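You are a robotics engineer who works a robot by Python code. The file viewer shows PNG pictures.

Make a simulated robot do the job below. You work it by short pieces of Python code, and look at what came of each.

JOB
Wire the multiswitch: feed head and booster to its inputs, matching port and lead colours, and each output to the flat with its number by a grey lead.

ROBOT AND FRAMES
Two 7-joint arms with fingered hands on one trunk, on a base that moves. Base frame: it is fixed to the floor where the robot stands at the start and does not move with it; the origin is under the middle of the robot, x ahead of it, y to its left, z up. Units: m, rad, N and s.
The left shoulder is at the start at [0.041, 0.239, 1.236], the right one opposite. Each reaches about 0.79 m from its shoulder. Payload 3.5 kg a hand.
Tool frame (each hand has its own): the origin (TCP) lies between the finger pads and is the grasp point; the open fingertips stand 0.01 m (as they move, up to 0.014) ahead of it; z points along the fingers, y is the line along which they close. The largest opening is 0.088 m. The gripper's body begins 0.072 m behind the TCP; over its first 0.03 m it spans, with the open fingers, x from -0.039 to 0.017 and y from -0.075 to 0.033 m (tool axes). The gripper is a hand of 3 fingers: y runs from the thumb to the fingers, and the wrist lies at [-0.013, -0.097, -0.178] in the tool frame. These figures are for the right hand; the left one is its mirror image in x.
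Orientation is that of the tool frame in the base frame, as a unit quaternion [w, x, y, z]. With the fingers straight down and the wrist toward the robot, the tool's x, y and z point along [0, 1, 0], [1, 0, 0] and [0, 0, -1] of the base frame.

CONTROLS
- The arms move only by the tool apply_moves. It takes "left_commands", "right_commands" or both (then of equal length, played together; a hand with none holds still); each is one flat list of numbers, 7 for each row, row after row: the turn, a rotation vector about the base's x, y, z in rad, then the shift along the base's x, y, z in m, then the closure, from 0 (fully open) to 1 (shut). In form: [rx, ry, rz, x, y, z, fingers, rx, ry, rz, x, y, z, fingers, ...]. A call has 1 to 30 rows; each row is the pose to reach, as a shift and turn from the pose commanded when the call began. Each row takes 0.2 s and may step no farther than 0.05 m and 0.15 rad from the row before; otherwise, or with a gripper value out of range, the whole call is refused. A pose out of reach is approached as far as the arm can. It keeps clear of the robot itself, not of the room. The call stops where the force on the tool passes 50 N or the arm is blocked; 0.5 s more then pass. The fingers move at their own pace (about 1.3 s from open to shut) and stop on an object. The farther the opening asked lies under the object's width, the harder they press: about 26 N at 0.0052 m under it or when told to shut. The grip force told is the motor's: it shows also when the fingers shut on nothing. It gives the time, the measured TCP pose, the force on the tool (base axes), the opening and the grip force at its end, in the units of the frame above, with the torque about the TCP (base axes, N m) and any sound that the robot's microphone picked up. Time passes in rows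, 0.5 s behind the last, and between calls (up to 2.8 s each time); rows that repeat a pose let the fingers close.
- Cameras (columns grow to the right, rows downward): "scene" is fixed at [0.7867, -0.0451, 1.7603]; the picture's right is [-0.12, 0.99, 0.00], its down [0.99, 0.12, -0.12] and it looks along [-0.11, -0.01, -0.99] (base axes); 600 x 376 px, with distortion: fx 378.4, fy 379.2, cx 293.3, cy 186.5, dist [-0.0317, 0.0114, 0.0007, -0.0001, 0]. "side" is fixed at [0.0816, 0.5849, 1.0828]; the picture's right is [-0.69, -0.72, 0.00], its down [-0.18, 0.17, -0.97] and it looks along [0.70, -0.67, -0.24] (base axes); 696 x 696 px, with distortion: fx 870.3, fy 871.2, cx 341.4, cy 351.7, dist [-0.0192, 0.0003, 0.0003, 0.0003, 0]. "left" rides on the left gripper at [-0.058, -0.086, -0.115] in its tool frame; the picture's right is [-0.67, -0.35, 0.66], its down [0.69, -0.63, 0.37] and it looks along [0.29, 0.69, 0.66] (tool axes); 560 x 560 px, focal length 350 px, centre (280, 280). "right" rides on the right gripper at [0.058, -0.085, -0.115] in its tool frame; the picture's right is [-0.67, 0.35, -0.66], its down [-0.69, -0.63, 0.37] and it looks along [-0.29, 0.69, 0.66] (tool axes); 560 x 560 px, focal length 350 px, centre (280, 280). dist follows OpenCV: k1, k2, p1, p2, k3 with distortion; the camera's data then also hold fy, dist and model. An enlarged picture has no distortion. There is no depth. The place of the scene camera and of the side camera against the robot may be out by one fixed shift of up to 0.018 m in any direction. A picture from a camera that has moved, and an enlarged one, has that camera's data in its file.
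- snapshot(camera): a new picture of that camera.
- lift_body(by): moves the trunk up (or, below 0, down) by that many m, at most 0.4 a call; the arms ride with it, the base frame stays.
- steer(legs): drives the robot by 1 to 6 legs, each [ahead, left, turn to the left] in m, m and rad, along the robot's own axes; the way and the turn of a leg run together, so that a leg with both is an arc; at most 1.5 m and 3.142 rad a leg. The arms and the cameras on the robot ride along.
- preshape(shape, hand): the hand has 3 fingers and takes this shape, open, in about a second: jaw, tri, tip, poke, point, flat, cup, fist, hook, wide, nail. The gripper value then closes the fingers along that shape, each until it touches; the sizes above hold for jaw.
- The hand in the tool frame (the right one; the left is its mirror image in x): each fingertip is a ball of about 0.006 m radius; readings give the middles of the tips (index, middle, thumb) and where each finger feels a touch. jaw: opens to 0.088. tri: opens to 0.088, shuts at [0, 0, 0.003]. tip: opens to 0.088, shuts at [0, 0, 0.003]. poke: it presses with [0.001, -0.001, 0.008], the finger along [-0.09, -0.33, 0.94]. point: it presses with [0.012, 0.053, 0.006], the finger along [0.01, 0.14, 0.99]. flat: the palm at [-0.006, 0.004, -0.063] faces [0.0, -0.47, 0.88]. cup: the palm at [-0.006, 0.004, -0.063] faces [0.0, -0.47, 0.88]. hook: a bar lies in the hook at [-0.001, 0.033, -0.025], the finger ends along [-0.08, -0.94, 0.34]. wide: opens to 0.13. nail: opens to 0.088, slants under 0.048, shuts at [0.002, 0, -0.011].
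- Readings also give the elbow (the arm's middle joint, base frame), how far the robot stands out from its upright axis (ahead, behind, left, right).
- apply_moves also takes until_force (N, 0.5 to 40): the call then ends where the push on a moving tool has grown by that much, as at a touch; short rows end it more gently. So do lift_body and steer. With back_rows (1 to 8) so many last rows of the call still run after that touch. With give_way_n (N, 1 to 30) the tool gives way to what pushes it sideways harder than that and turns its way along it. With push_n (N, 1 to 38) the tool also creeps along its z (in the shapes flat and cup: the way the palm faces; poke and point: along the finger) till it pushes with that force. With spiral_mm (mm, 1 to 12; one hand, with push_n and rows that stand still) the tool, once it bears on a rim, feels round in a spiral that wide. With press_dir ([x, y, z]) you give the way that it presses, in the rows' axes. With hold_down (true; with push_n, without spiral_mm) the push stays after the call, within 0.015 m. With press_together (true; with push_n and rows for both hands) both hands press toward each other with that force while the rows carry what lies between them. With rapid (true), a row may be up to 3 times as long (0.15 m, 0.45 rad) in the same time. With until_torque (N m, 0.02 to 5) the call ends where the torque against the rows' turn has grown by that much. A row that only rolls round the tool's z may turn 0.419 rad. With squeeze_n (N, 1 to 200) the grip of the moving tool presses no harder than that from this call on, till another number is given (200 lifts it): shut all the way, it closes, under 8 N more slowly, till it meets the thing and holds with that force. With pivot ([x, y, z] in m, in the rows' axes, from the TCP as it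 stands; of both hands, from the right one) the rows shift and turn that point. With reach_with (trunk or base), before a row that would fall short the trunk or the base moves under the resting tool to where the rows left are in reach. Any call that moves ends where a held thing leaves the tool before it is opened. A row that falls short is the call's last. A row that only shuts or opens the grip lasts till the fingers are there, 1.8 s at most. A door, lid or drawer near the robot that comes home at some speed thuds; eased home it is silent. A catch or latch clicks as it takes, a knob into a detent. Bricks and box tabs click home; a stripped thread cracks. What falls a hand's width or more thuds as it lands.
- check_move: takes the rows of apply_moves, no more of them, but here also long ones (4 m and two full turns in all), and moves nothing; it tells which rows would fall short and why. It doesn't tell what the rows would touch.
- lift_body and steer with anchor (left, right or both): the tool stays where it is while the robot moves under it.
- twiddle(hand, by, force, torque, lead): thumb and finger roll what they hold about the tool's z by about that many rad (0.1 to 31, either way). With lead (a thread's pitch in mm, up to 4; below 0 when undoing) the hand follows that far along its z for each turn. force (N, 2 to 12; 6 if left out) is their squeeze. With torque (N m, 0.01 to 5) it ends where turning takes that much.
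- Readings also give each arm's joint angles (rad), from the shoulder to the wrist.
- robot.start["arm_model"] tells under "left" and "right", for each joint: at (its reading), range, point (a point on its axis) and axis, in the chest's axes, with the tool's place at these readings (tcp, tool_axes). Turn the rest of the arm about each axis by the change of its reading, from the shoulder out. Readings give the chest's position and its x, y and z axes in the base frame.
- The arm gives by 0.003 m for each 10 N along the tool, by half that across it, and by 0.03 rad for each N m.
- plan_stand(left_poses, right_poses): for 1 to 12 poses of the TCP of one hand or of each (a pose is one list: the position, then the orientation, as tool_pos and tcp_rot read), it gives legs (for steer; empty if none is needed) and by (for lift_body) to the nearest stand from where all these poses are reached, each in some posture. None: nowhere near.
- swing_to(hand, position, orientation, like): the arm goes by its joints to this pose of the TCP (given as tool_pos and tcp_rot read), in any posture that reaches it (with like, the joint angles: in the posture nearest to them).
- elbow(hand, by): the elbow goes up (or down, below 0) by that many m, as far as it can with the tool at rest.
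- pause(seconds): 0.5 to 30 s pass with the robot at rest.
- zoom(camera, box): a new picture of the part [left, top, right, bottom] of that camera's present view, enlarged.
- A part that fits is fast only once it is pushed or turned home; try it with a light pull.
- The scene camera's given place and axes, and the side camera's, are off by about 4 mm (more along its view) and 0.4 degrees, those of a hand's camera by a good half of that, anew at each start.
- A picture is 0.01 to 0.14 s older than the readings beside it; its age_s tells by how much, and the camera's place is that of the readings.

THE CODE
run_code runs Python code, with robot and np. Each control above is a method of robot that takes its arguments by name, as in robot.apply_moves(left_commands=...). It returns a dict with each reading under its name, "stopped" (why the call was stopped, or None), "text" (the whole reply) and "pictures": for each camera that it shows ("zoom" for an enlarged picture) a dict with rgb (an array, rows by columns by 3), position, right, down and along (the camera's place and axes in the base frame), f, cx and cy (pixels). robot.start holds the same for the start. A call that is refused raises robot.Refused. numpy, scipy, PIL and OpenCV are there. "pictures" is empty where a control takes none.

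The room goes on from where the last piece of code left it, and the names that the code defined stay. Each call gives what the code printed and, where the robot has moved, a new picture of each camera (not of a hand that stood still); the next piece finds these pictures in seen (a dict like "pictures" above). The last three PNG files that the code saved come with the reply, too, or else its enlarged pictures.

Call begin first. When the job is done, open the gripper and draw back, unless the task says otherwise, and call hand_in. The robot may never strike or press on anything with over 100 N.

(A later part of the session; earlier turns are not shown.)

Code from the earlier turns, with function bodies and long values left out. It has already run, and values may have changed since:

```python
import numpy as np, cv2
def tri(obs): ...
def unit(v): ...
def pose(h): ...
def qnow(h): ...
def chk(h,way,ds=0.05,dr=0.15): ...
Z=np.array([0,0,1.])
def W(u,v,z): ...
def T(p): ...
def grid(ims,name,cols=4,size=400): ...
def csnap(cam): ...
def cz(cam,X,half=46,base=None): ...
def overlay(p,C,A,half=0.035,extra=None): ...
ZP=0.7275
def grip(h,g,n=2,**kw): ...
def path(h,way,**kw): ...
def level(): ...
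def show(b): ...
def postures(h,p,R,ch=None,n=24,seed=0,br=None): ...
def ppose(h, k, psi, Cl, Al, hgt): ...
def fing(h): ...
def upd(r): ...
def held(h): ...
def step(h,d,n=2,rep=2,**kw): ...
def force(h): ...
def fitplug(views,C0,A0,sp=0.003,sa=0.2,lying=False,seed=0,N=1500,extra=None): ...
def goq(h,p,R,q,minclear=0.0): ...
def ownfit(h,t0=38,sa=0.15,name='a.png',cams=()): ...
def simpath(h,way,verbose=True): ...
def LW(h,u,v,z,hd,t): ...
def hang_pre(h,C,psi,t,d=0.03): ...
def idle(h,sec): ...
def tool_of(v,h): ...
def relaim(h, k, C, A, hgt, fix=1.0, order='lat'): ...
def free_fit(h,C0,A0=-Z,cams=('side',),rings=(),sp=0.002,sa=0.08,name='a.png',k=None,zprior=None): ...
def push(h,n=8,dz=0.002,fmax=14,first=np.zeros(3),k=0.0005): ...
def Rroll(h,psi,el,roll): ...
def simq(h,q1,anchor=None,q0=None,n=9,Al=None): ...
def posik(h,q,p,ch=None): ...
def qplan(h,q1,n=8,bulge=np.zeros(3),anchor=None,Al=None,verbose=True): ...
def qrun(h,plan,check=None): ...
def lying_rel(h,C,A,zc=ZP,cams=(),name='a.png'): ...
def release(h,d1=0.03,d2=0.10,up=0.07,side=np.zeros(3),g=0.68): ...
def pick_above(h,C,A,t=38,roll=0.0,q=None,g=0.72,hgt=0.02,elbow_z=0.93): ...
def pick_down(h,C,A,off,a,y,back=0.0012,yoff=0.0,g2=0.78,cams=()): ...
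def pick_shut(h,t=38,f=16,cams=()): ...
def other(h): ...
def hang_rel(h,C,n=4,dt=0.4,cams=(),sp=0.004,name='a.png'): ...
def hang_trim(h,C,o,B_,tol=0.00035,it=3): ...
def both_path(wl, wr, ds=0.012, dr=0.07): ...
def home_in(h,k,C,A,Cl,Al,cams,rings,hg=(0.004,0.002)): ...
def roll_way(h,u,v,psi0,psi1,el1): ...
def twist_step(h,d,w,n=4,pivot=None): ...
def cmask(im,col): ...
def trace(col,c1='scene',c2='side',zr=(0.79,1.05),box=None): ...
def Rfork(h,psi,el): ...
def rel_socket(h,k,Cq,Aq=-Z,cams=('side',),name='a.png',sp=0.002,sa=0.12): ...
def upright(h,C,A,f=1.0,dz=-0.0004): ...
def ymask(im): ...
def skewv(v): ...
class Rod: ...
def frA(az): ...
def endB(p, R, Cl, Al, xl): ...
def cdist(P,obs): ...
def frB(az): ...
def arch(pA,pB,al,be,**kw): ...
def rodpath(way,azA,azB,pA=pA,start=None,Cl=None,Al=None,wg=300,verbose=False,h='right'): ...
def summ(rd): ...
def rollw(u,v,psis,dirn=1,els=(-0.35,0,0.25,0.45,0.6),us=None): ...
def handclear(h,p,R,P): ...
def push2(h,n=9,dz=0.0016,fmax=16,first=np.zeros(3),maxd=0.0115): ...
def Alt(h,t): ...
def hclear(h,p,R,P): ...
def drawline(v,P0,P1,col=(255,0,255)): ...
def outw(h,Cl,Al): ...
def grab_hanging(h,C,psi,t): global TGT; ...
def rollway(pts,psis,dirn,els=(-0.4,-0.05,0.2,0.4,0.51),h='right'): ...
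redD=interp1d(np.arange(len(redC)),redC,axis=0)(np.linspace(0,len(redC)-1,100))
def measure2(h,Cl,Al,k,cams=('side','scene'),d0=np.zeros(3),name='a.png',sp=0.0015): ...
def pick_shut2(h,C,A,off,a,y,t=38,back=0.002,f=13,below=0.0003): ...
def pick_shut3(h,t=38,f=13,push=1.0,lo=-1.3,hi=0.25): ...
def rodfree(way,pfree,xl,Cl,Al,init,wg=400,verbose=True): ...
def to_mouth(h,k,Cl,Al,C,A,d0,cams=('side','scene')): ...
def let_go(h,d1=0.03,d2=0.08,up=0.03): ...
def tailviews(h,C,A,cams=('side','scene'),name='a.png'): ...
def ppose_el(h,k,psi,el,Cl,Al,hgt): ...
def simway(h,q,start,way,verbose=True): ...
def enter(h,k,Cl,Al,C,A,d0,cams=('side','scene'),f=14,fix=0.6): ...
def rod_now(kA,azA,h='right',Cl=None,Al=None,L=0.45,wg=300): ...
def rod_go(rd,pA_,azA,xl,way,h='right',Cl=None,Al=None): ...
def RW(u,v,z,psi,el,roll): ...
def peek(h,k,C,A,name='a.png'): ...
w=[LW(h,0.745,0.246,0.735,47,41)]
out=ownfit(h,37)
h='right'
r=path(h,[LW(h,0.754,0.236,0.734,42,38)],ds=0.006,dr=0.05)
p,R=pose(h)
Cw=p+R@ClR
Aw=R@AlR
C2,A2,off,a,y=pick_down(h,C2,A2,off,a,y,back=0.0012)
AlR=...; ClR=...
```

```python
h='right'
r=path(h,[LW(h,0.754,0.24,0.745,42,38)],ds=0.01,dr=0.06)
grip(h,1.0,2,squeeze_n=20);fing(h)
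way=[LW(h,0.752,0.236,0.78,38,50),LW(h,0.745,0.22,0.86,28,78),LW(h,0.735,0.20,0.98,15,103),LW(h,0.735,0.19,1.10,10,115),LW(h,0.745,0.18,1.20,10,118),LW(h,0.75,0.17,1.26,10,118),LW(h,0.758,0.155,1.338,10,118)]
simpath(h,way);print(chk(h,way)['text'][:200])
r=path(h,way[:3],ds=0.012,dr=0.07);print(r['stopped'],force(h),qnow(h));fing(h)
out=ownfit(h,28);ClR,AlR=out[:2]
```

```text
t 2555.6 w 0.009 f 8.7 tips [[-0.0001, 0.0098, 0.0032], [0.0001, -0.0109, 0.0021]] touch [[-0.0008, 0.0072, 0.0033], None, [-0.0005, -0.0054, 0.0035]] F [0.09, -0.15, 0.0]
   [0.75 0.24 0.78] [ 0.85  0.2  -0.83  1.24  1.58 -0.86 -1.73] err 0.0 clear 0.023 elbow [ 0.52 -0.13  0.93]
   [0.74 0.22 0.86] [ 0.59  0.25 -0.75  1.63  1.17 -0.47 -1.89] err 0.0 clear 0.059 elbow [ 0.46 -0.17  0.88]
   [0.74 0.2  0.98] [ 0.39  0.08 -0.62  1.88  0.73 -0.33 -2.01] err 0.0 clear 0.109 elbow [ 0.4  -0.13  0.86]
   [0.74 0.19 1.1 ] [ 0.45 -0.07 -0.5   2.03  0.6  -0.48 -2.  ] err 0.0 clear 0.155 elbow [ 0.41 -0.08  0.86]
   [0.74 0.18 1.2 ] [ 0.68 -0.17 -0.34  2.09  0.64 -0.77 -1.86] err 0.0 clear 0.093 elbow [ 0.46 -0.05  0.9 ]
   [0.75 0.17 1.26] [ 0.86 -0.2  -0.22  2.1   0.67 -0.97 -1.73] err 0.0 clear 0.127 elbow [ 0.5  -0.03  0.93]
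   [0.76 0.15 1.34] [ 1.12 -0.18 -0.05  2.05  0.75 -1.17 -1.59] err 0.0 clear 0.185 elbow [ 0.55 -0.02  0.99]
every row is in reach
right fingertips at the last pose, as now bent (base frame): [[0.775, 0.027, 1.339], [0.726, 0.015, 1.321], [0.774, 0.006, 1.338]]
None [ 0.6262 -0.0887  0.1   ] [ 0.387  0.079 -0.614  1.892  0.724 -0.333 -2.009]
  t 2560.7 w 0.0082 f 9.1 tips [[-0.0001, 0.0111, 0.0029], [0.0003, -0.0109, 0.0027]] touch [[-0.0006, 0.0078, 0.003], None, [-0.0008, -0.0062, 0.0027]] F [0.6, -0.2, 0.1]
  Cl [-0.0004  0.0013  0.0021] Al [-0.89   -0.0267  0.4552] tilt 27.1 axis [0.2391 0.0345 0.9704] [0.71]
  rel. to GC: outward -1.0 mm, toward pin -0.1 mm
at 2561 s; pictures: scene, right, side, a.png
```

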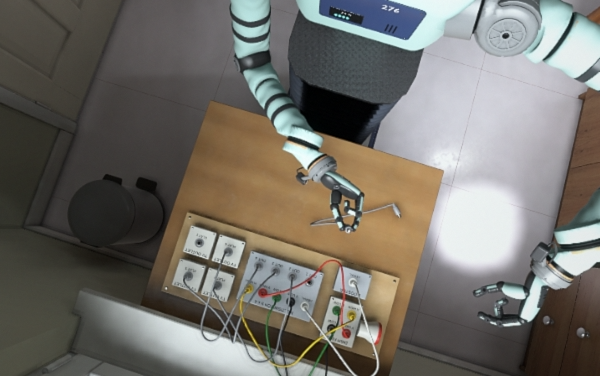

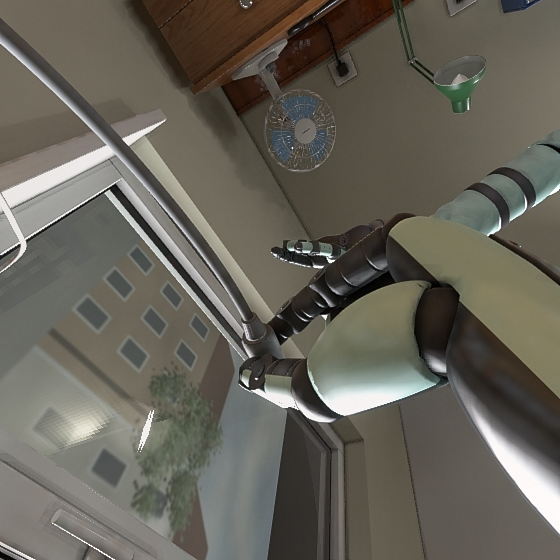

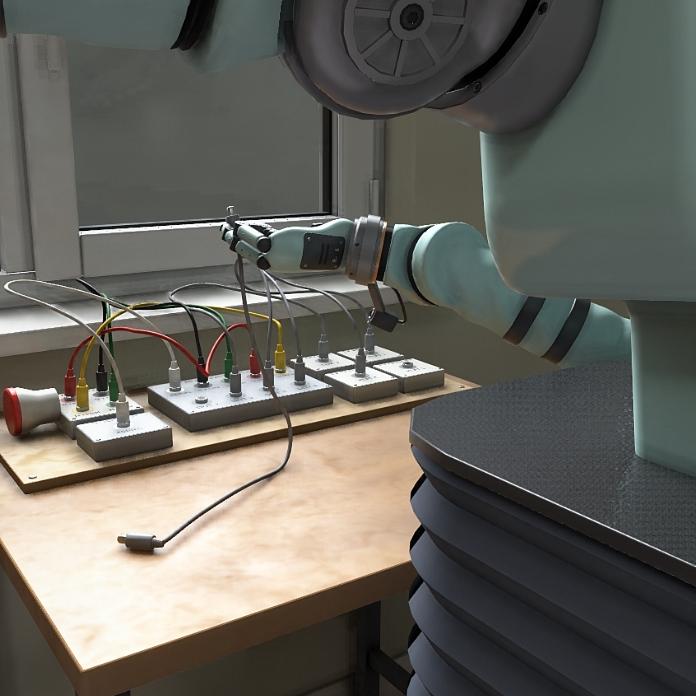

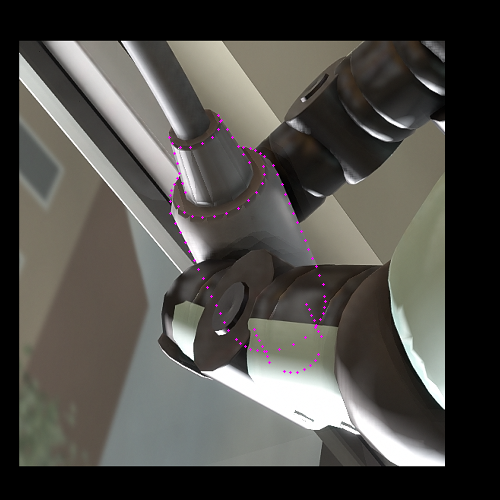

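```python
h='right'
r=path(h,way[3:5],ds=0.012,dr=0.07);r=path(h,way[5:],ds=0.008,dr=0.07);print(r['stopped'],force(h),qnow(h),level());idle(h,2.0);fing(h)
out=ownfit(h,28);ClR,AlR=out[:2]
```

```text
None [-0.7066 -0.0276 -1.3   ] [ 1.216  0.274 -0.349  2.059  0.583 -0.955 -1.072] -0.08630000000000004
  t 2571.9 w 0.0085 f 8.8 tips [[0.0, 0.0101, 0.0029], [-0.0001, -0.0091, 0.0027]] touch [[-0.001, 0.0084, 0.0036], None, [0.0007, -0.0064, 0.003]] F [0.0, -0.1, -0.5]
  Cl [ 0.0002 -0.0001  0.0004] Al [-0.885   0.0047  0.4656] tilt 27.7 axis [-0.0041  0.0034  1.    ] [0.69]
  rel. to GC: outward -2.2 mm, toward pin -1.3 mm
at 2572 s; pictures: scene, right, side, a.png
```

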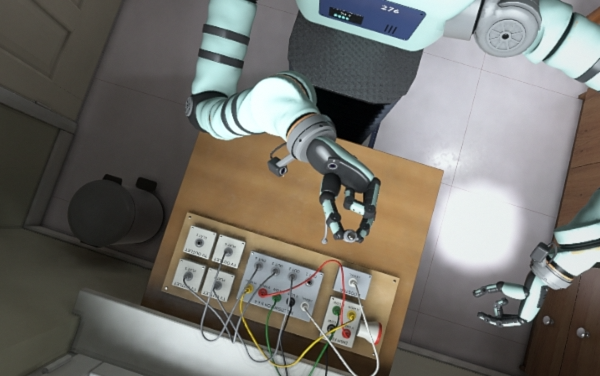

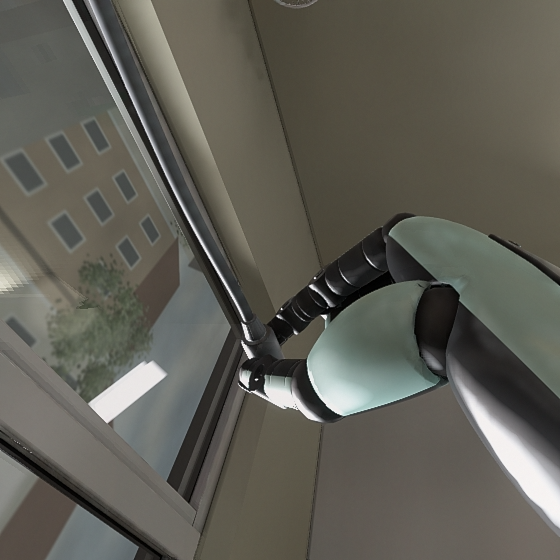

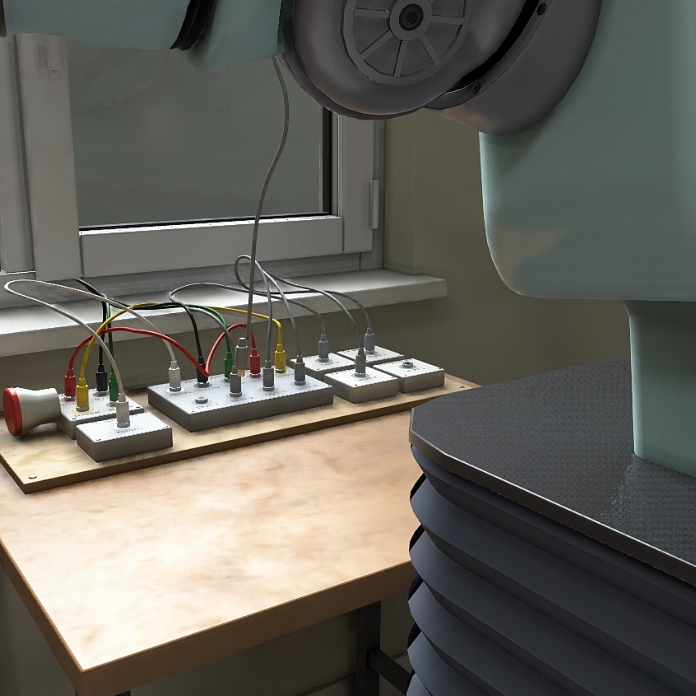

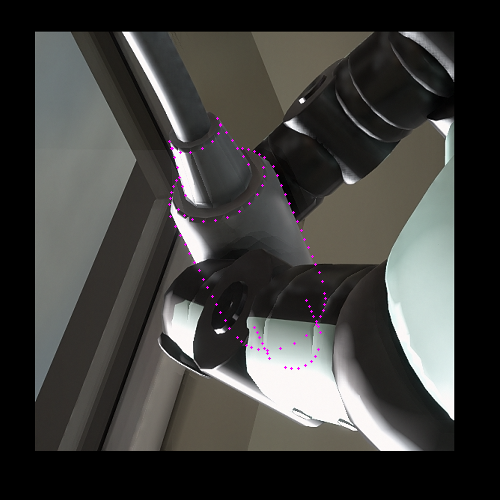

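```python
grip('right',1.0,2,squeeze_n=15);idle('right',4.0)
sd=csnap('side');sc=csnap('scene')
C0,e=tri([(sd,242,357),(sc,324,241)]);print(T(C0),e)
Cs=[]
for i in range(3):
    vw=[cz('side',C0,58),cz('scene',C0,50)]
    C,A,s=fitplug(vw,C0,-Z,sp=0.006,sa=0.05,N=2500,seed=i);print(T(C),T(A),s);Cs.append(C);idle('right',0.4)
grid([overlay(v,C,A,0.04) for v in vw],'a.png',2,500)
Ch=np.mean(Cs,0)
pre,Rl,pg=hang_pre('left',Ch,-1.15,58,d=0.06)
ps=postures('left',pre+0.02*Z,Rl,br=-1,n=30)
for b_ in ps[:5]: print(show(b_))
print(hclear('left',pg,Rl,redD),hclear('left',pre,Rl,redD))
```

```text
[0.7785 0.1767 0.8369] [0.0007, 0.0007]
[0.7679 0.1576 0.8367] [ 0.0222 -0.0152 -0.9996] [0.68, 0.61]
[0.7679 0.1576 0.8367] [ 0.0236 -0.0164 -0.9996] [0.68, 0.6]
[0.7679 0.1576 0.8367] [ 0.0249 -0.0157 -0.9996] [0.69, 0.6]
0.14 q=[ 0.53  0.57 -0.58  2.1   0.68 -1.63  2.02] elbow=[0.44 0.48 0.91]
0.14 q=[ 0.56  0.63 -0.63  2.1   0.7  -1.62  2.08] elbow=[0.45 0.49 0.92]
0.14 q=[ 0.59  0.66 -0.66  2.1   0.7  -1.61  2.12] elbow=[0.46 0.5  0.93]
0.15 q=[ 0.36  0.18 -0.28  2.09  0.55 -1.7   1.59] elbow=[0.39 0.39 0.86]
0.15 q=[ 0.66  0.75 -0.76  2.11  0.72 -1.57  2.22] elbow=[0.47 0.52 0.95]
[0.029 0.167 0.101] [0.049 0.172 0.126]
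at 2582 s; pictures: scene, side, a.png
```

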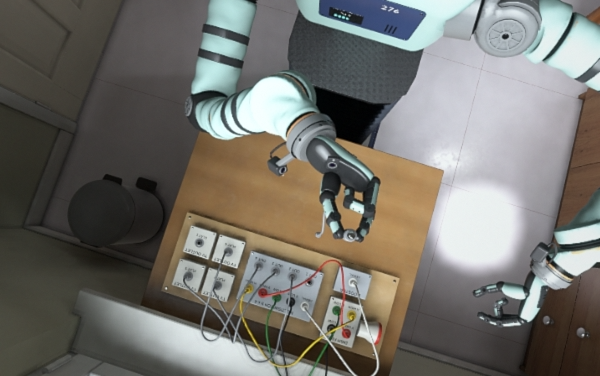

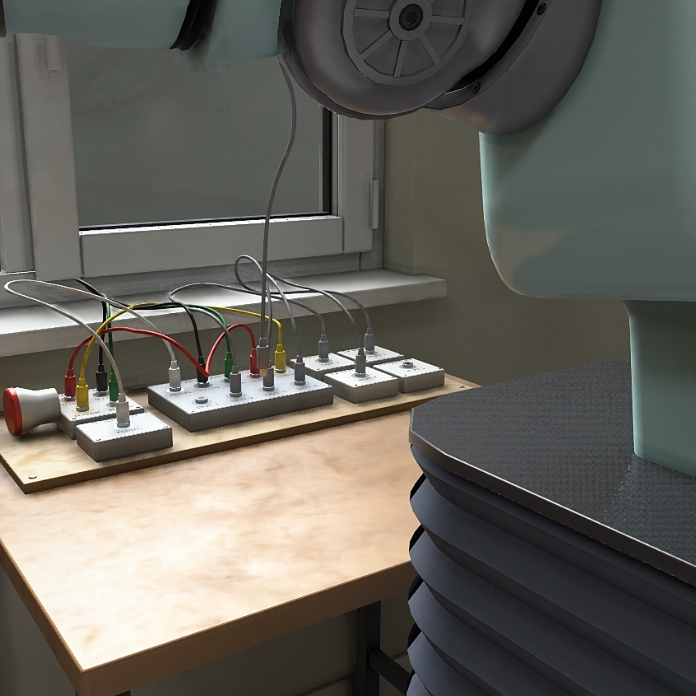

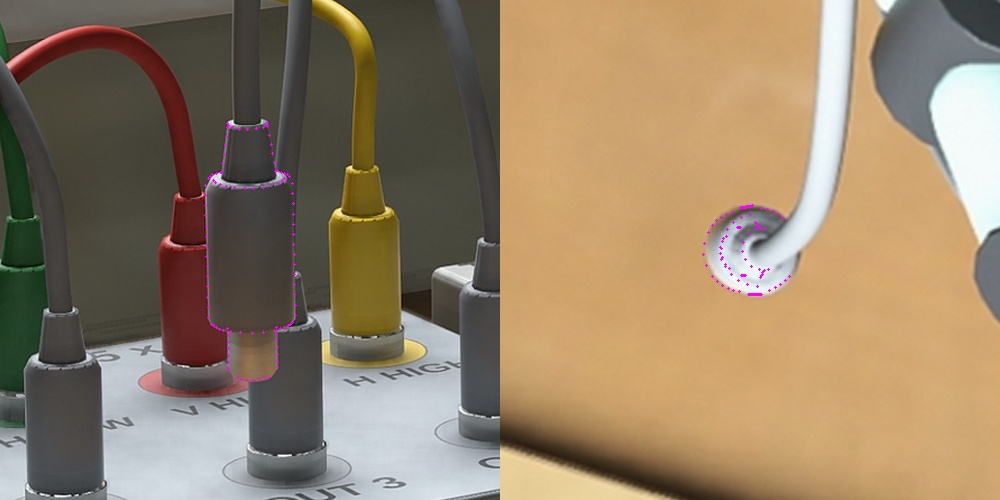

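```python
hl='left'
q=ps[0][1];simq(hl,q,n=7)
goq(hl,pre+0.02*Z,Rl,q);print(qnow(hl));fing(hl)
pre2,Rl,pg=hang_pre('left',Ch,-1.15,58,d=0.03)
r=path(hl,[(pre2,Rl)],ds=0.01);idle('right',1.6)
o,Cs,B_=hang_rel(hl,Ch,2,cams=('side',))
```

```text
0.00 [0.8  0.46 1.06] fingers [ 0.33 -0.65 -0.68] tail [ 0.02 -0.02  1.  ] dist 0.000 clear 0.41
  0.17 [0.79 0.43 0.99] fingers [ 0.23 -0.63 -0.74] tail [ 0.11 -0.08  0.99] dist 0.000 clear 0.23
  0.33 [0.78 0.39 0.93] fingers [ 0.16 -0.6  -0.79] tail [ 0.17 -0.14  0.98] dist 0.000 clear 0.18
  0.50 [0.77 0.35 0.89] fingers [ 0.12 -0.56 -0.82] tail [ 0.19 -0.19  0.96] dist 0.000 clear 0.14
  0.67 [0.76 0.3  0.87] fingers [ 0.12 -0.53 -0.84] tail [ 0.18 -0.23  0.95] dist 0.000 clear 0.11
  0.83 [0.75 0.26 0.86] fingers [ 0.15 -0.5  -0.85] tail [ 0.15 -0.26  0.95] dist 0.000 clear 0.10
  1.00 [0.74 0.21 0.86] fingers [ 0.22 -0.48 -0.85] tail [ 0.12 -0.26  0.96] dist 0.000 clear 0.10
[ 0.508  0.553 -0.548  2.108  0.689 -1.646  1.991]
  t 2584.4 w 0.0257 f 0.1 tips [[-0.0006, 0.0173, 0.0029], [0.0002, -0.0187, 0.0025]] touch None F [0.3, 0.1, -0.3]
  outward 29.2 lateral 0.5 up -0.8 [0.68, 0.34] [0.7678 0.1572 0.8364] [-0.0078  0.0095 -0.9999]
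  outward 30.4 lateral 0.7 up -1.5 [0.7, 0.28] [0.7685 0.1563 0.8357] [-0.01    0.0035 -0.9999]
at 2588 s; pictures: scene, left, side, a.png
```

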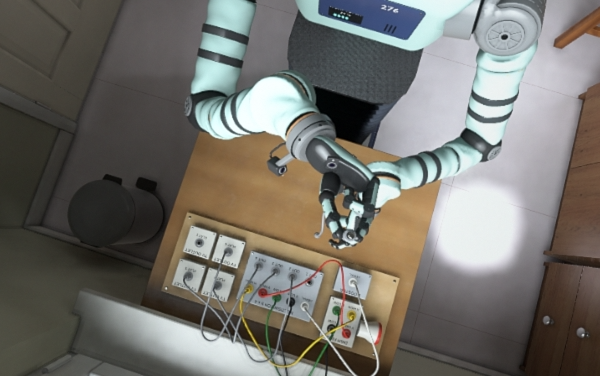

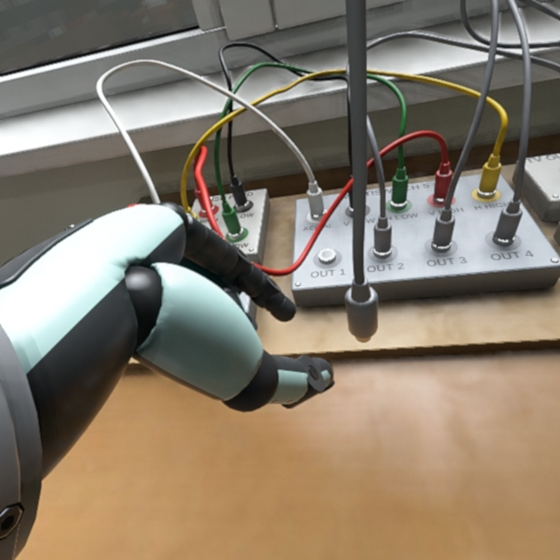

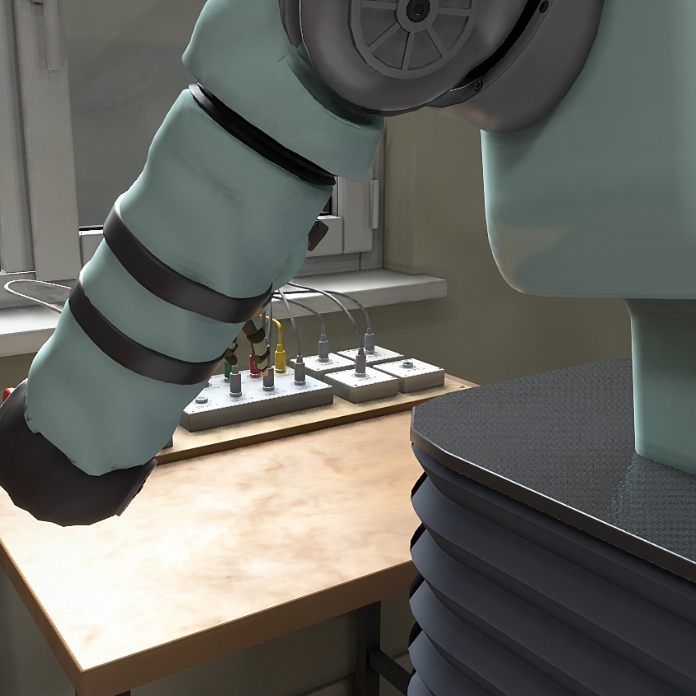

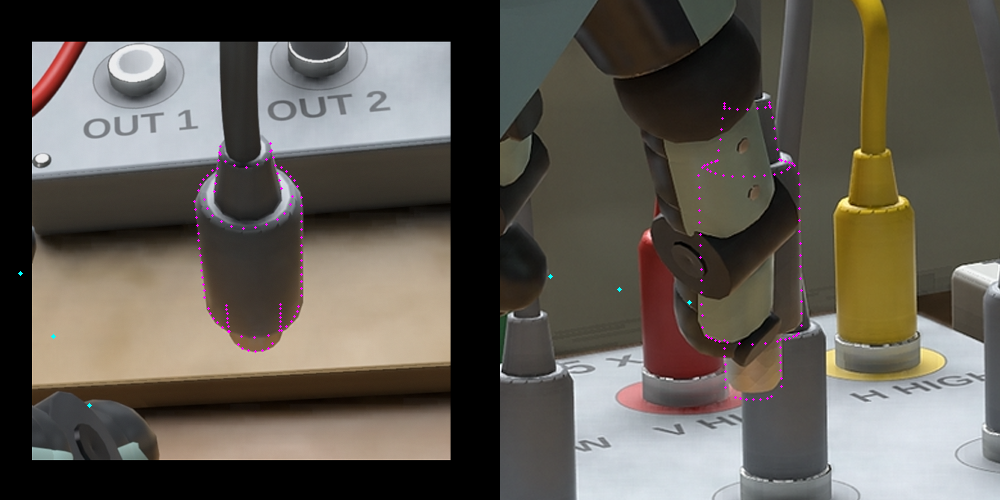

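```python
hl='left'
ClL,AlL,C,A=grab_hanging(hl,Ch,-1.15,58)
print(outw(hl,ClL,AlL))
```

```text
outward 1.2 lateral -0.9 up -2.5 [0.65] [0.7671 0.1559 0.8355] [ 0.0079 -0.0106 -0.9999]
  outward 1.2 lateral -0.9 up -2.5 [0.66] [0.7671 0.1559 0.8355] [ 0.0071 -0.0107 -0.9999]
  outward -1.9 lateral -1.5 up -0.4 [0.64] [0.767  0.1586 0.8361] [-0.0144 -0.0043 -0.9999]
  outward -1.9 lateral -1.4 up -0.5 [0.63] [0.7671 0.1587 0.836 ] [-0.0158 -0.0034 -0.9999]
  outward 0.3 lateral 1.4 up -2.2 [0.65] [0.7681 0.1573 0.8364] [-0.0024 -0.0077 -1.    ]
  outward 0.3 lateral 1.0 up -2.1 [0.66] [0.7679 0.1572 0.8364] [-0.0114 -0.0131 -0.9998]
  outward 0.2 lateral 0.6 up -1.9 [0.67] [0.7687 0.1579 0.8366] [ 0.0049 -0.0122 -0.9999]
  outward 0.2 lateral 0.7 up -2.1 [0.66] [0.7688 0.158  0.8364] [ 0.0027 -0.0118 -0.9999]
  t 2603.6 w 0.0115 f 5.1 tips [[-0.0015, 0.0119, 0.0031], [-0.0011, -0.01, 0.0013]] touch [[-0.0004, 0.0083, 0.0031], None, [-0.0007, -0.0068, 0.0016]] F [-0.18, 0.05, 0.09]
  Cl [-0.      0.0007  0.0028] Al [ 0.5106 -0.0493  0.8584] tilt 59.3 axis [-0.0345 -0.041  -0.9986] [0.87]
  rel. to GC: outward -0.1 mm, toward pin -0.2 mm
(np.float64(-0.02382204865171209), np.float64(-0.22036218850048844))
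at 2604 s; pictures: scene, left, side, a.png
```

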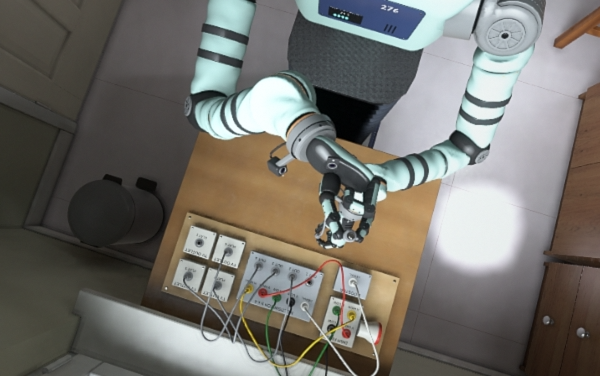

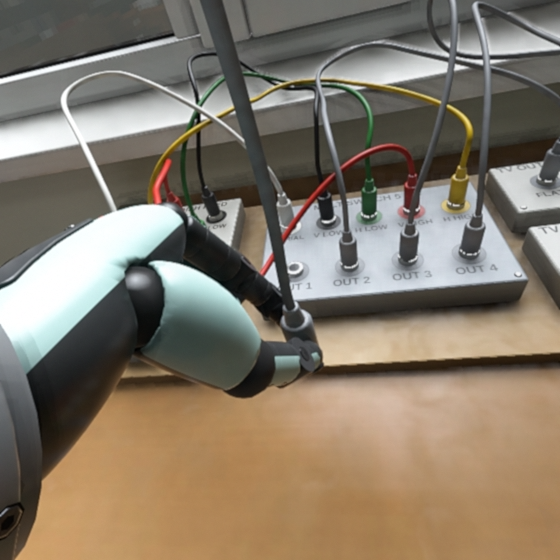

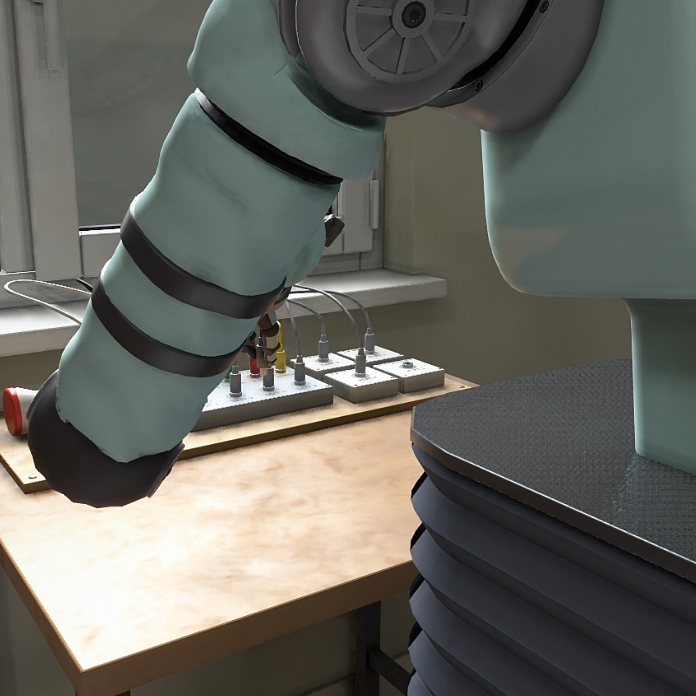

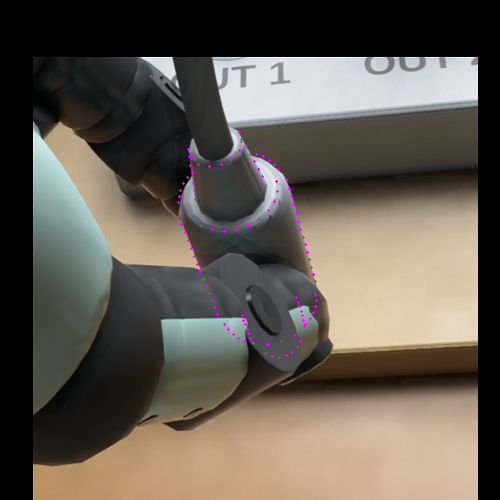

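```python
r=grip('left',1.0,6,squeeze_n=13);fing('left');held('left')
res=ownfit('left',58)
print(res)
```

```text
t 2604.9 w 0.0089 f 12.9 tips [[-0.0005, 0.0113, 0.0036], [-0.0011, -0.01, 0.0013]] touch [[-0.0009, 0.0077, 0.0031], None, [0.0011, -0.0068, 0.0019]] F [0.0, -0.07, -0.03]
  Cl [0.     0.0005 0.0027] Al [ 0.5224 -0.0391  0.8518] tilt 58.5 axis [-0.0307 -0.0245 -0.9992] [0.83]
  rel. to GC: outward -0.2 mm, toward pin -0.3 mm
(array([0.    , 0.0005, 0.0027]), array([ 0.5224, -0.0391,  0.8518]), array([0.7844, 0.0174, 0.8388]), array([-0.0346, -0.0186, -0.9992]))
at 2605 s; pictures: scene, side, a.png
```

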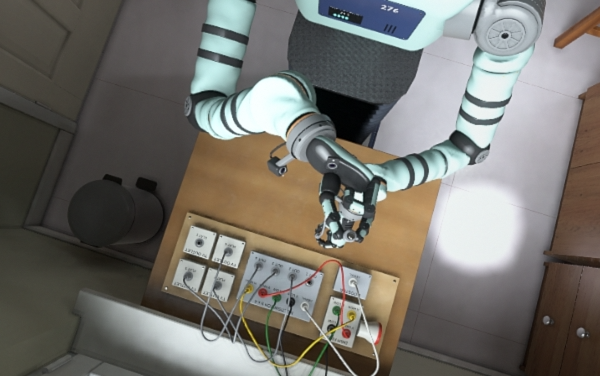

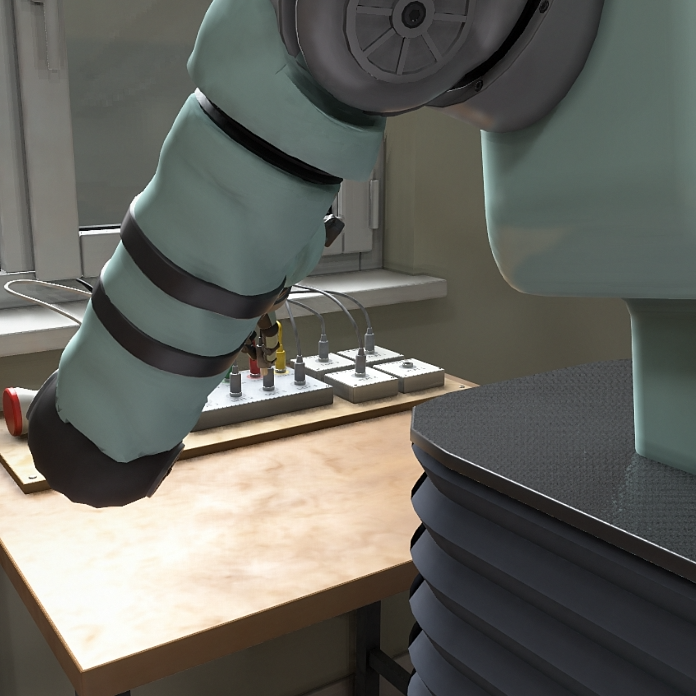

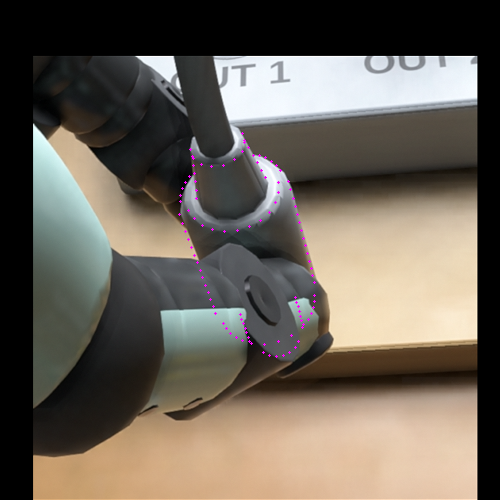

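```python
ClL,AlL=res[:2]
print(T(pose('left')[0]),T(pose('right')[0]))
print(np.round(qnow('left'),2))
r=step('right',-0.006*Z)
r=upd(robot.elbow(hand='left',by=0.15));print(r['text'][:600])
print(np.round(qnow('left'),2))
res=ownfit('left',58)
held('left');held('right')
```

```text
[0.7672 0.1589 0.8408] [0.7583 0.1552 1.3362]
[ 0.59  0.4  -0.64  1.92  0.56 -1.6   2.  ]
clock: 2607.2
left_tool_pos: [0.7829, 0.0192, 0.839]
left_tcp_rot: [0.218, 0.595, 0.755, -0.17]
left_wrist_force: [0.4, -0.4, -0.5]
left_wrist_torque: [0.01, 0.01, 0.01]
left_gripper_width: 0.0092
left_finger_force: 12.8
left_shape: tip
left_fingertips: [[-0.0005, 0.0113, 0.0036], [0.0069, -0.0015, -0.049], [-0.0011, -0.01, 0.0013]]
left_touch: [[0.0004, 0.0081, 0.0023], -, [0.0, -0.006, 0.0016]]
left_joint angles: [1.164, 0.789, -1.365, 1.943, 0.705, -1.407, 2.679]
left_elbow: [0.6419, 0.3787, 1.0508]
right_tool_pos: [0.7726, 0.0166, 1.3311]
right_tcp_rot: [0.857, 0.002, 0.515, -0.003]
right_
[ 1.16  0.79 -1.36  1.94  0.7  -1.41  2.68]
  Cl [-0.0003  0.0006  0.0029] Al [ 0.5231 -0.0315  0.8517] tilt 58.4 axis [-0.0246 -0.0212 -0.9995] [0.82]
  rel. to GC: outward 0.2 mm, toward pin -0.2 mm
at 2607 s; pictures: scene, right, side, a.png
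```

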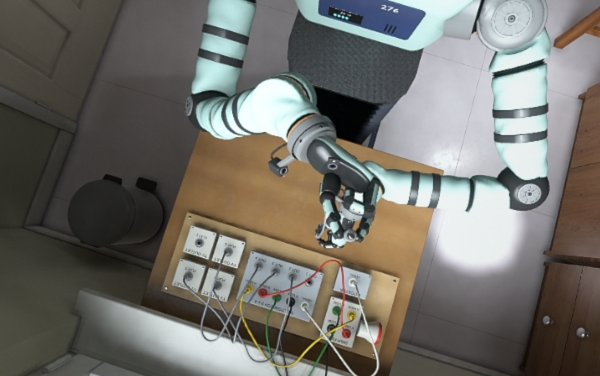

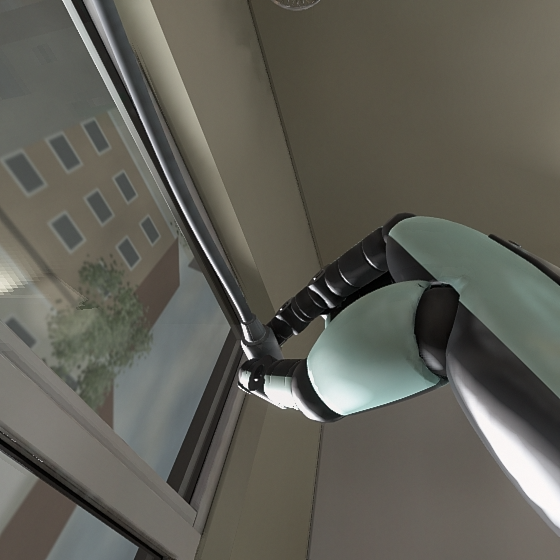

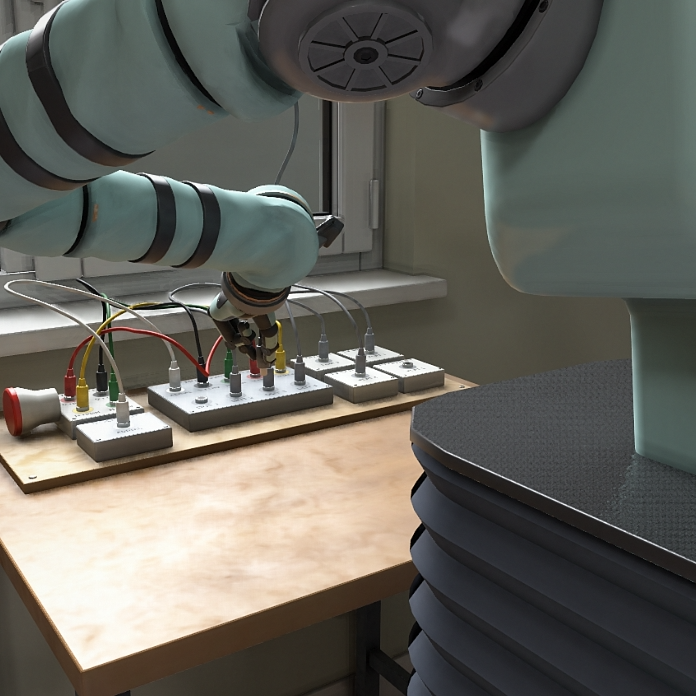

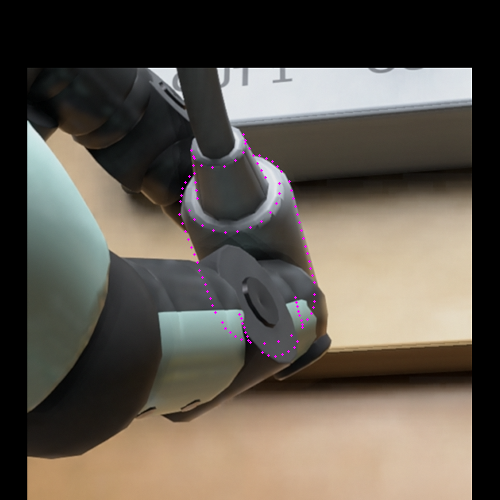

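```python
ClL,AlL=res[:2]
print([j['range'] for j in robot.start['arm_model']['left']['joints']] if 'joints' in robot.start['arm_model']['left'] else robot.start['arm_model']['left'])
print(outw('left',ClL,AlL))
```

```text
{'at': [0.721, -0.00942, 0.1494, 1.95006, 0.90042, -2.50263, 1.00199], 'range': [[-1.15192, 2.96706], [-0.40143, 2.56563], [-2.56563, 2.56563], [0.03491, 2.51327], [-2.86234, 2.86234], [-2.86234, 2.86234], [-3.00197, 3.00197]], 'point': [[0.0373, 0.1729, 0.0011], [0.0504, 0.2389, 0.0059], [0.1074, 0.2317, -0.0639], [0.2625, 0.2136, -0.2083], [0.3319, 0.2096, -0.1422], [0.4258, 0.2068, 0.028], [0.4616, 0.2068, -0.0138]], 'axis': [[0.0006, -0.9553, -0.2956], [0.7498, -0.1951, 0.6322], [-0.6304, 0.0795, 0.7722], [-0.087, -0.9957, 0.0314], [-0.4832, 0.0146, -0.8754], [-0.8796, -0.4664, -0.0936], [-0.6496, 0.0, 0.7603]], 'slides': [False, False, False, False, False, False, False], 'tcp': [0.5334, 0.1941, -0.1436], 'tool_axes': [[0.0, 1.0, 0.0], [0.9981, 0.0, 0.0612], [0.0612, 0.0, -0.9981]]}
(np.float64(0.23136902992112687), np.float64(-0.22728081218623913))
at 2607 s; pictures: none, as the robot has not moved
```

```python
pL,RL=pose('left');pR,RR=pose('right')
p1,R1=ppose('left','O1',-1.15,ClL,AlL,0.02)
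print(T(p1))
wl=[(W(0.775,0.16,0.905),R1),(p1+0.105*Z,R1),(p1+0.04*Z,R1),(p1,R1)]
wr=[LW('right',0.765,0.12,1.37,10,118),LW('right',0.86,0.08,1.36,10,118),LW('right',0.87,0.05,1.285,10,118),LW('right',0.87,0.03,1.235,10,118)]
simpath('left',wl);simpath('right',wr)
for a,b in zip(wl,wr): print(np.round(np.linalg.norm(a[0]-b[0]),3),hclear('left',*a,redD))
print(chk('left',wl)['text'],chk('right',wr)['text'])
for ps in (-1.6,-1.4,-1.15,-0.9,-0.6,-0.3,0,0.3):
    print(ps,hclear('left',*ppose('left','O1',ps,ClL,AlL,-0.009),redD))
```

```text
[0.8892 0.1777 0.804 ]
   [0.78 0.16 0.9 ] [ 1.28  0.84 -1.3   2.01  0.88 -1.51  2.66] err 0.0 clear 0.148 elbow [0.57 0.49 1.09]
   [0.89 0.18 0.91] [ 1.37  0.76 -1.3   1.54  0.92 -1.13  2.29] err 0.0 clear 0.102 elbow [0.59 0.46 1.1 ]
   [0.89 0.18 0.84] [ 1.27  0.68 -1.33  1.43  0.76 -1.02  2.3 ] err 0.0 clear 0.037 elbow [0.59 0.45 1.06]
   [0.89 0.18 0.8 ] [ 1.21  0.63 -1.35  1.34  0.66 -0.94  2.31] err 0.0 clear -0.003 elbow [0.58 0.44 1.04]
   [0.76 0.12 1.37] [ 1.28  0.4  -0.28  2.04  0.74 -0.95 -1.07] err 0.0 clear 0.256 elbow [ 0.6  -0.17  1.06]
   [0.86 0.08 1.36] [ 1.3   0.58 -0.35  1.72  0.95 -0.54 -1.39] err 0.0001 clear 0.281 elbow [ 0.6  -0.21  1.09]
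   [0.87 0.05 1.28] [ 1.12  0.67 -0.4   1.77  0.97 -0.33 -1.53] err 0.0 clear 0.242 elbow [ 0.57 -0.25  1.05]
   [0.87 0.03 1.24] [ 1.01  0.75 -0.47  1.79  0.99 -0.16 -1.63] err 0.0 clear 0.226 elbow [ 0.55 -0.28  1.03]
0.467 [0.063 0.208 0.137]
0.462 [0.074 0.162 0.093]
0.46 [0.011 0.106 0.029]
0.456 [-0.004  0.074 -0.01 ]
every row is in reach
left fingertips at the last pose, as now bent (base frame): [[0.918, 0.014, 0.803], [0.896, 0.043, 0.843], [0.898, 0.009, 0.803]] every row is in reach
right fingertips at the last pose, as now bent (base frame): [[0.865, -0.118, 1.235], [0.815, -0.129, 1.217], [0.864, -0.139, 1.235]]
-1.6 [-0.002  0.028 -0.026]
-1.4 [-0.005  0.038 -0.03 ]
-1.15 [-0.015  0.053 -0.037]
-0.9 [-0.024  0.067 -0.024]
-0.6 [-0.024  0.079 -0.004]
-0.3 [-0.023  0.073  0.014]
0 [-0.024  0.063  0.03 ]
0.3 [-0.024  0.054  0.034]
at 2607 s; pictures: scene, side
```

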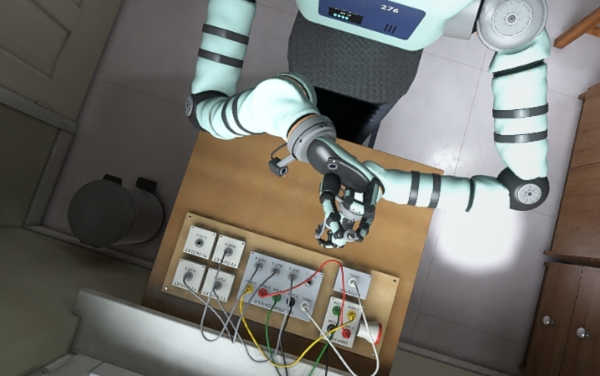

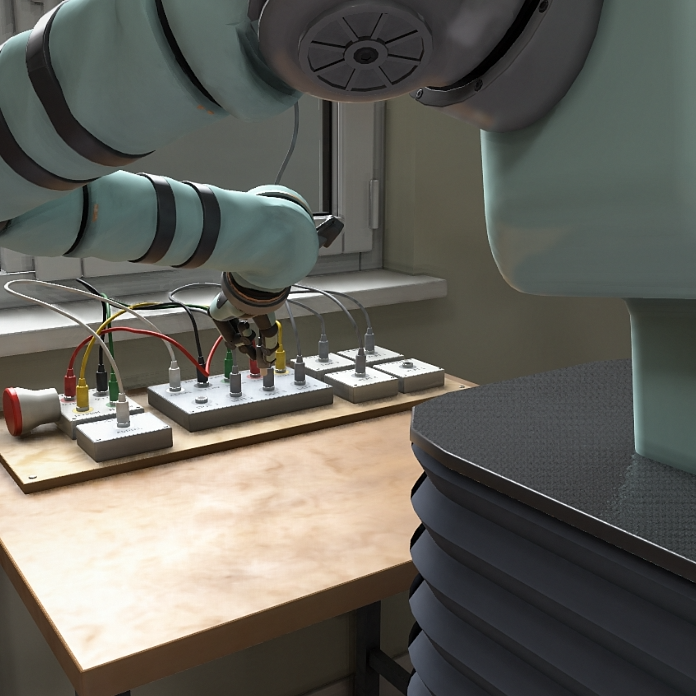

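```python
a=robot.zoom(camera='scene',box=[230,220,390,340])
b=robot.zoom(camera='side',box=[20,270,320,470])
```

```text
at 2607 s; pictures: 4266_zoom.png, 4267_zoom.png
```

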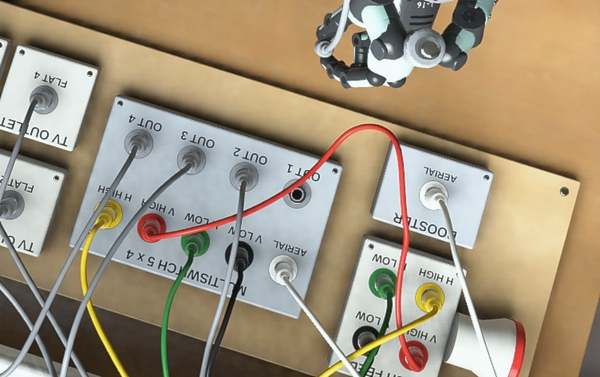

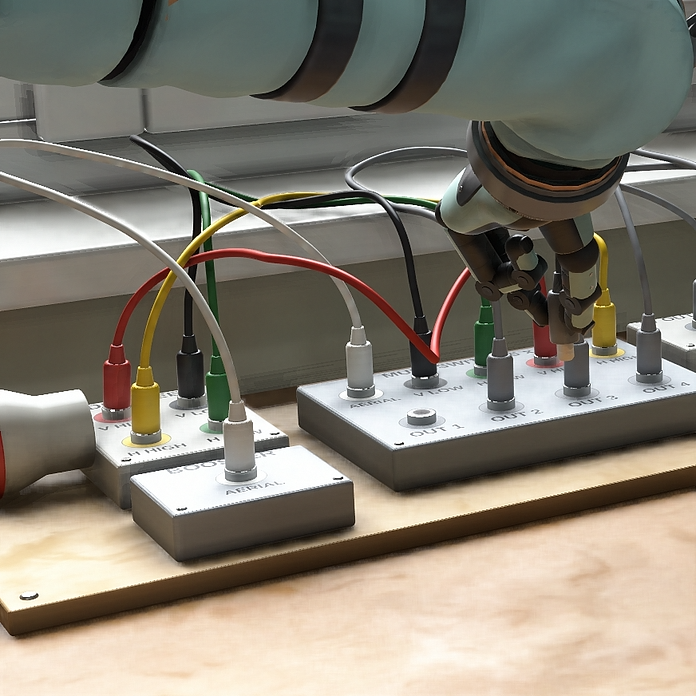

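```python
r=both_path(wl[:3],wr[:3])
print(np.round(force('left'),1),np.round(force('right'),1))
held('left');held('right')
ClL2,AlL2,C,A,d0=measure2('left',ClL,AlL,'O1')
```

```text
[-0.4  0.5  1.1] [-0.2 -0.4  0.1]
  Cl [-0.0007 -0.0015  0.0025] tilt 58.0 outw 0.0 pin -0.6 [0.55] axis(hand) [-0.0977 -0.0288 -0.9948] | fixed cams: shift [ 3.1 -0.4 -0.6] axis [-0.0691  0.0216 -0.9974] [0.36, 0.5]
  tip - socket (mm) [ 1.4 -3.1 59. ]
at 2613 s; pictures: scene, right, left, side, a.png
```

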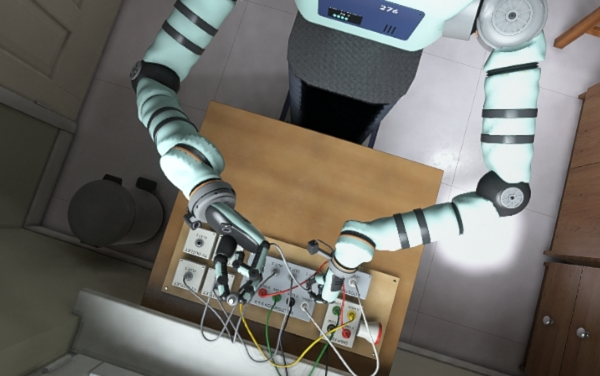

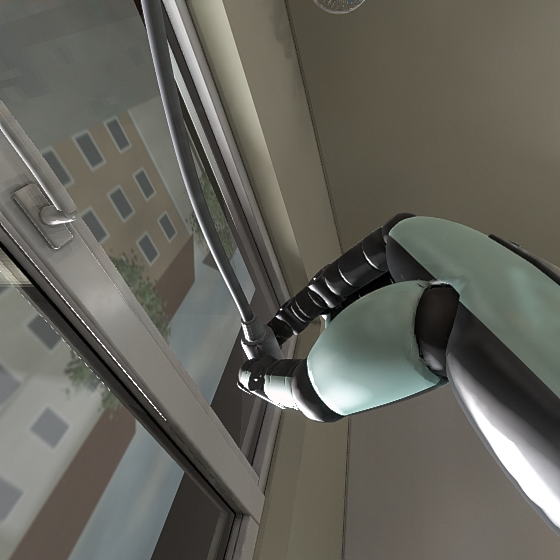

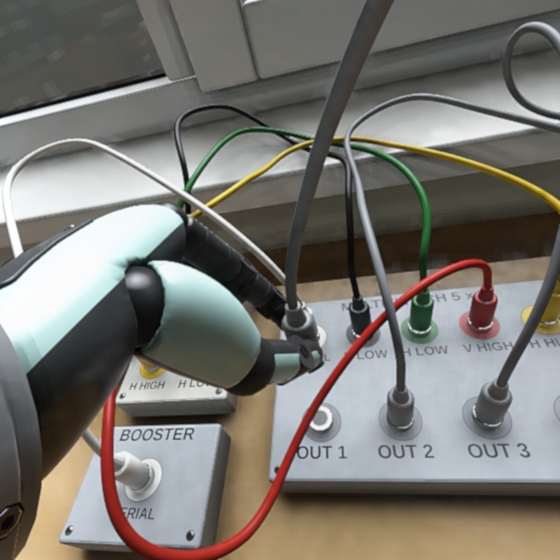

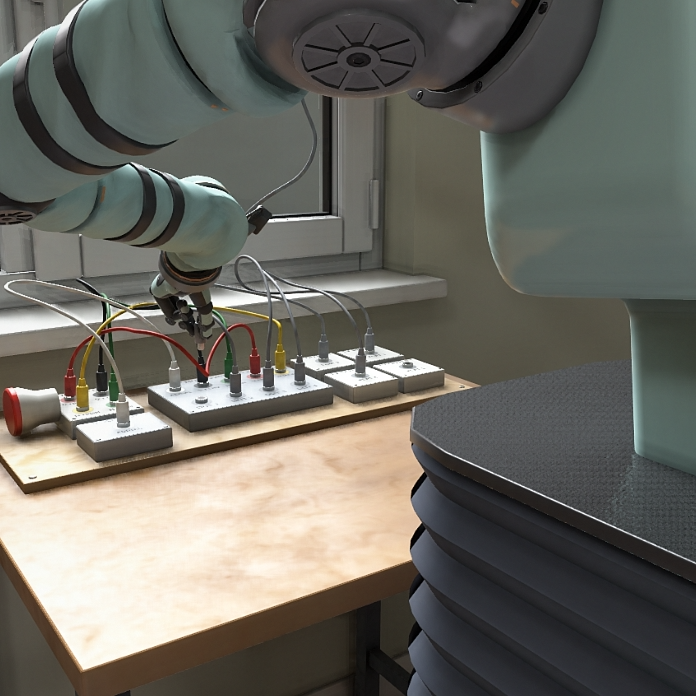

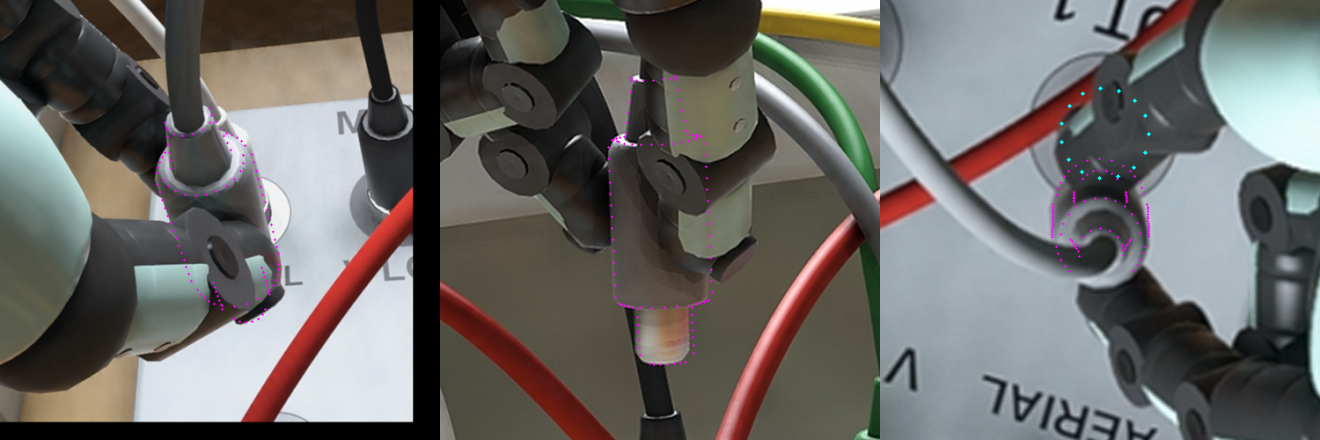

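```python
r=both_path(wl[3:],wr[3:],ds=0.007)
print(np.round(force('left'),1),np.round(force('right'),1))
held('left');held('right')
ClL2,AlL2,C,A,d0=measure2('left',ClL,AlL,'O1')
```

```text
[ 0.4 -0.5 -0.2] [ 1.2  0.  -0.8]
  Cl [0.0003 0.0006 0.0039] tilt 58.0 outw 0.3 pin 0.9 [0.54] axis(hand) [-0.0188  0.0061 -0.9998] | fixed cams: shift [ 0.2 -1.1  0.4] axis [-0.0212  0.0431 -0.9988] [0.42, 0.37]
  tip - socket (mm) [-0.2  0.7 21.6]
at 2616 s; pictures: scene, right, left, side, a.png
```

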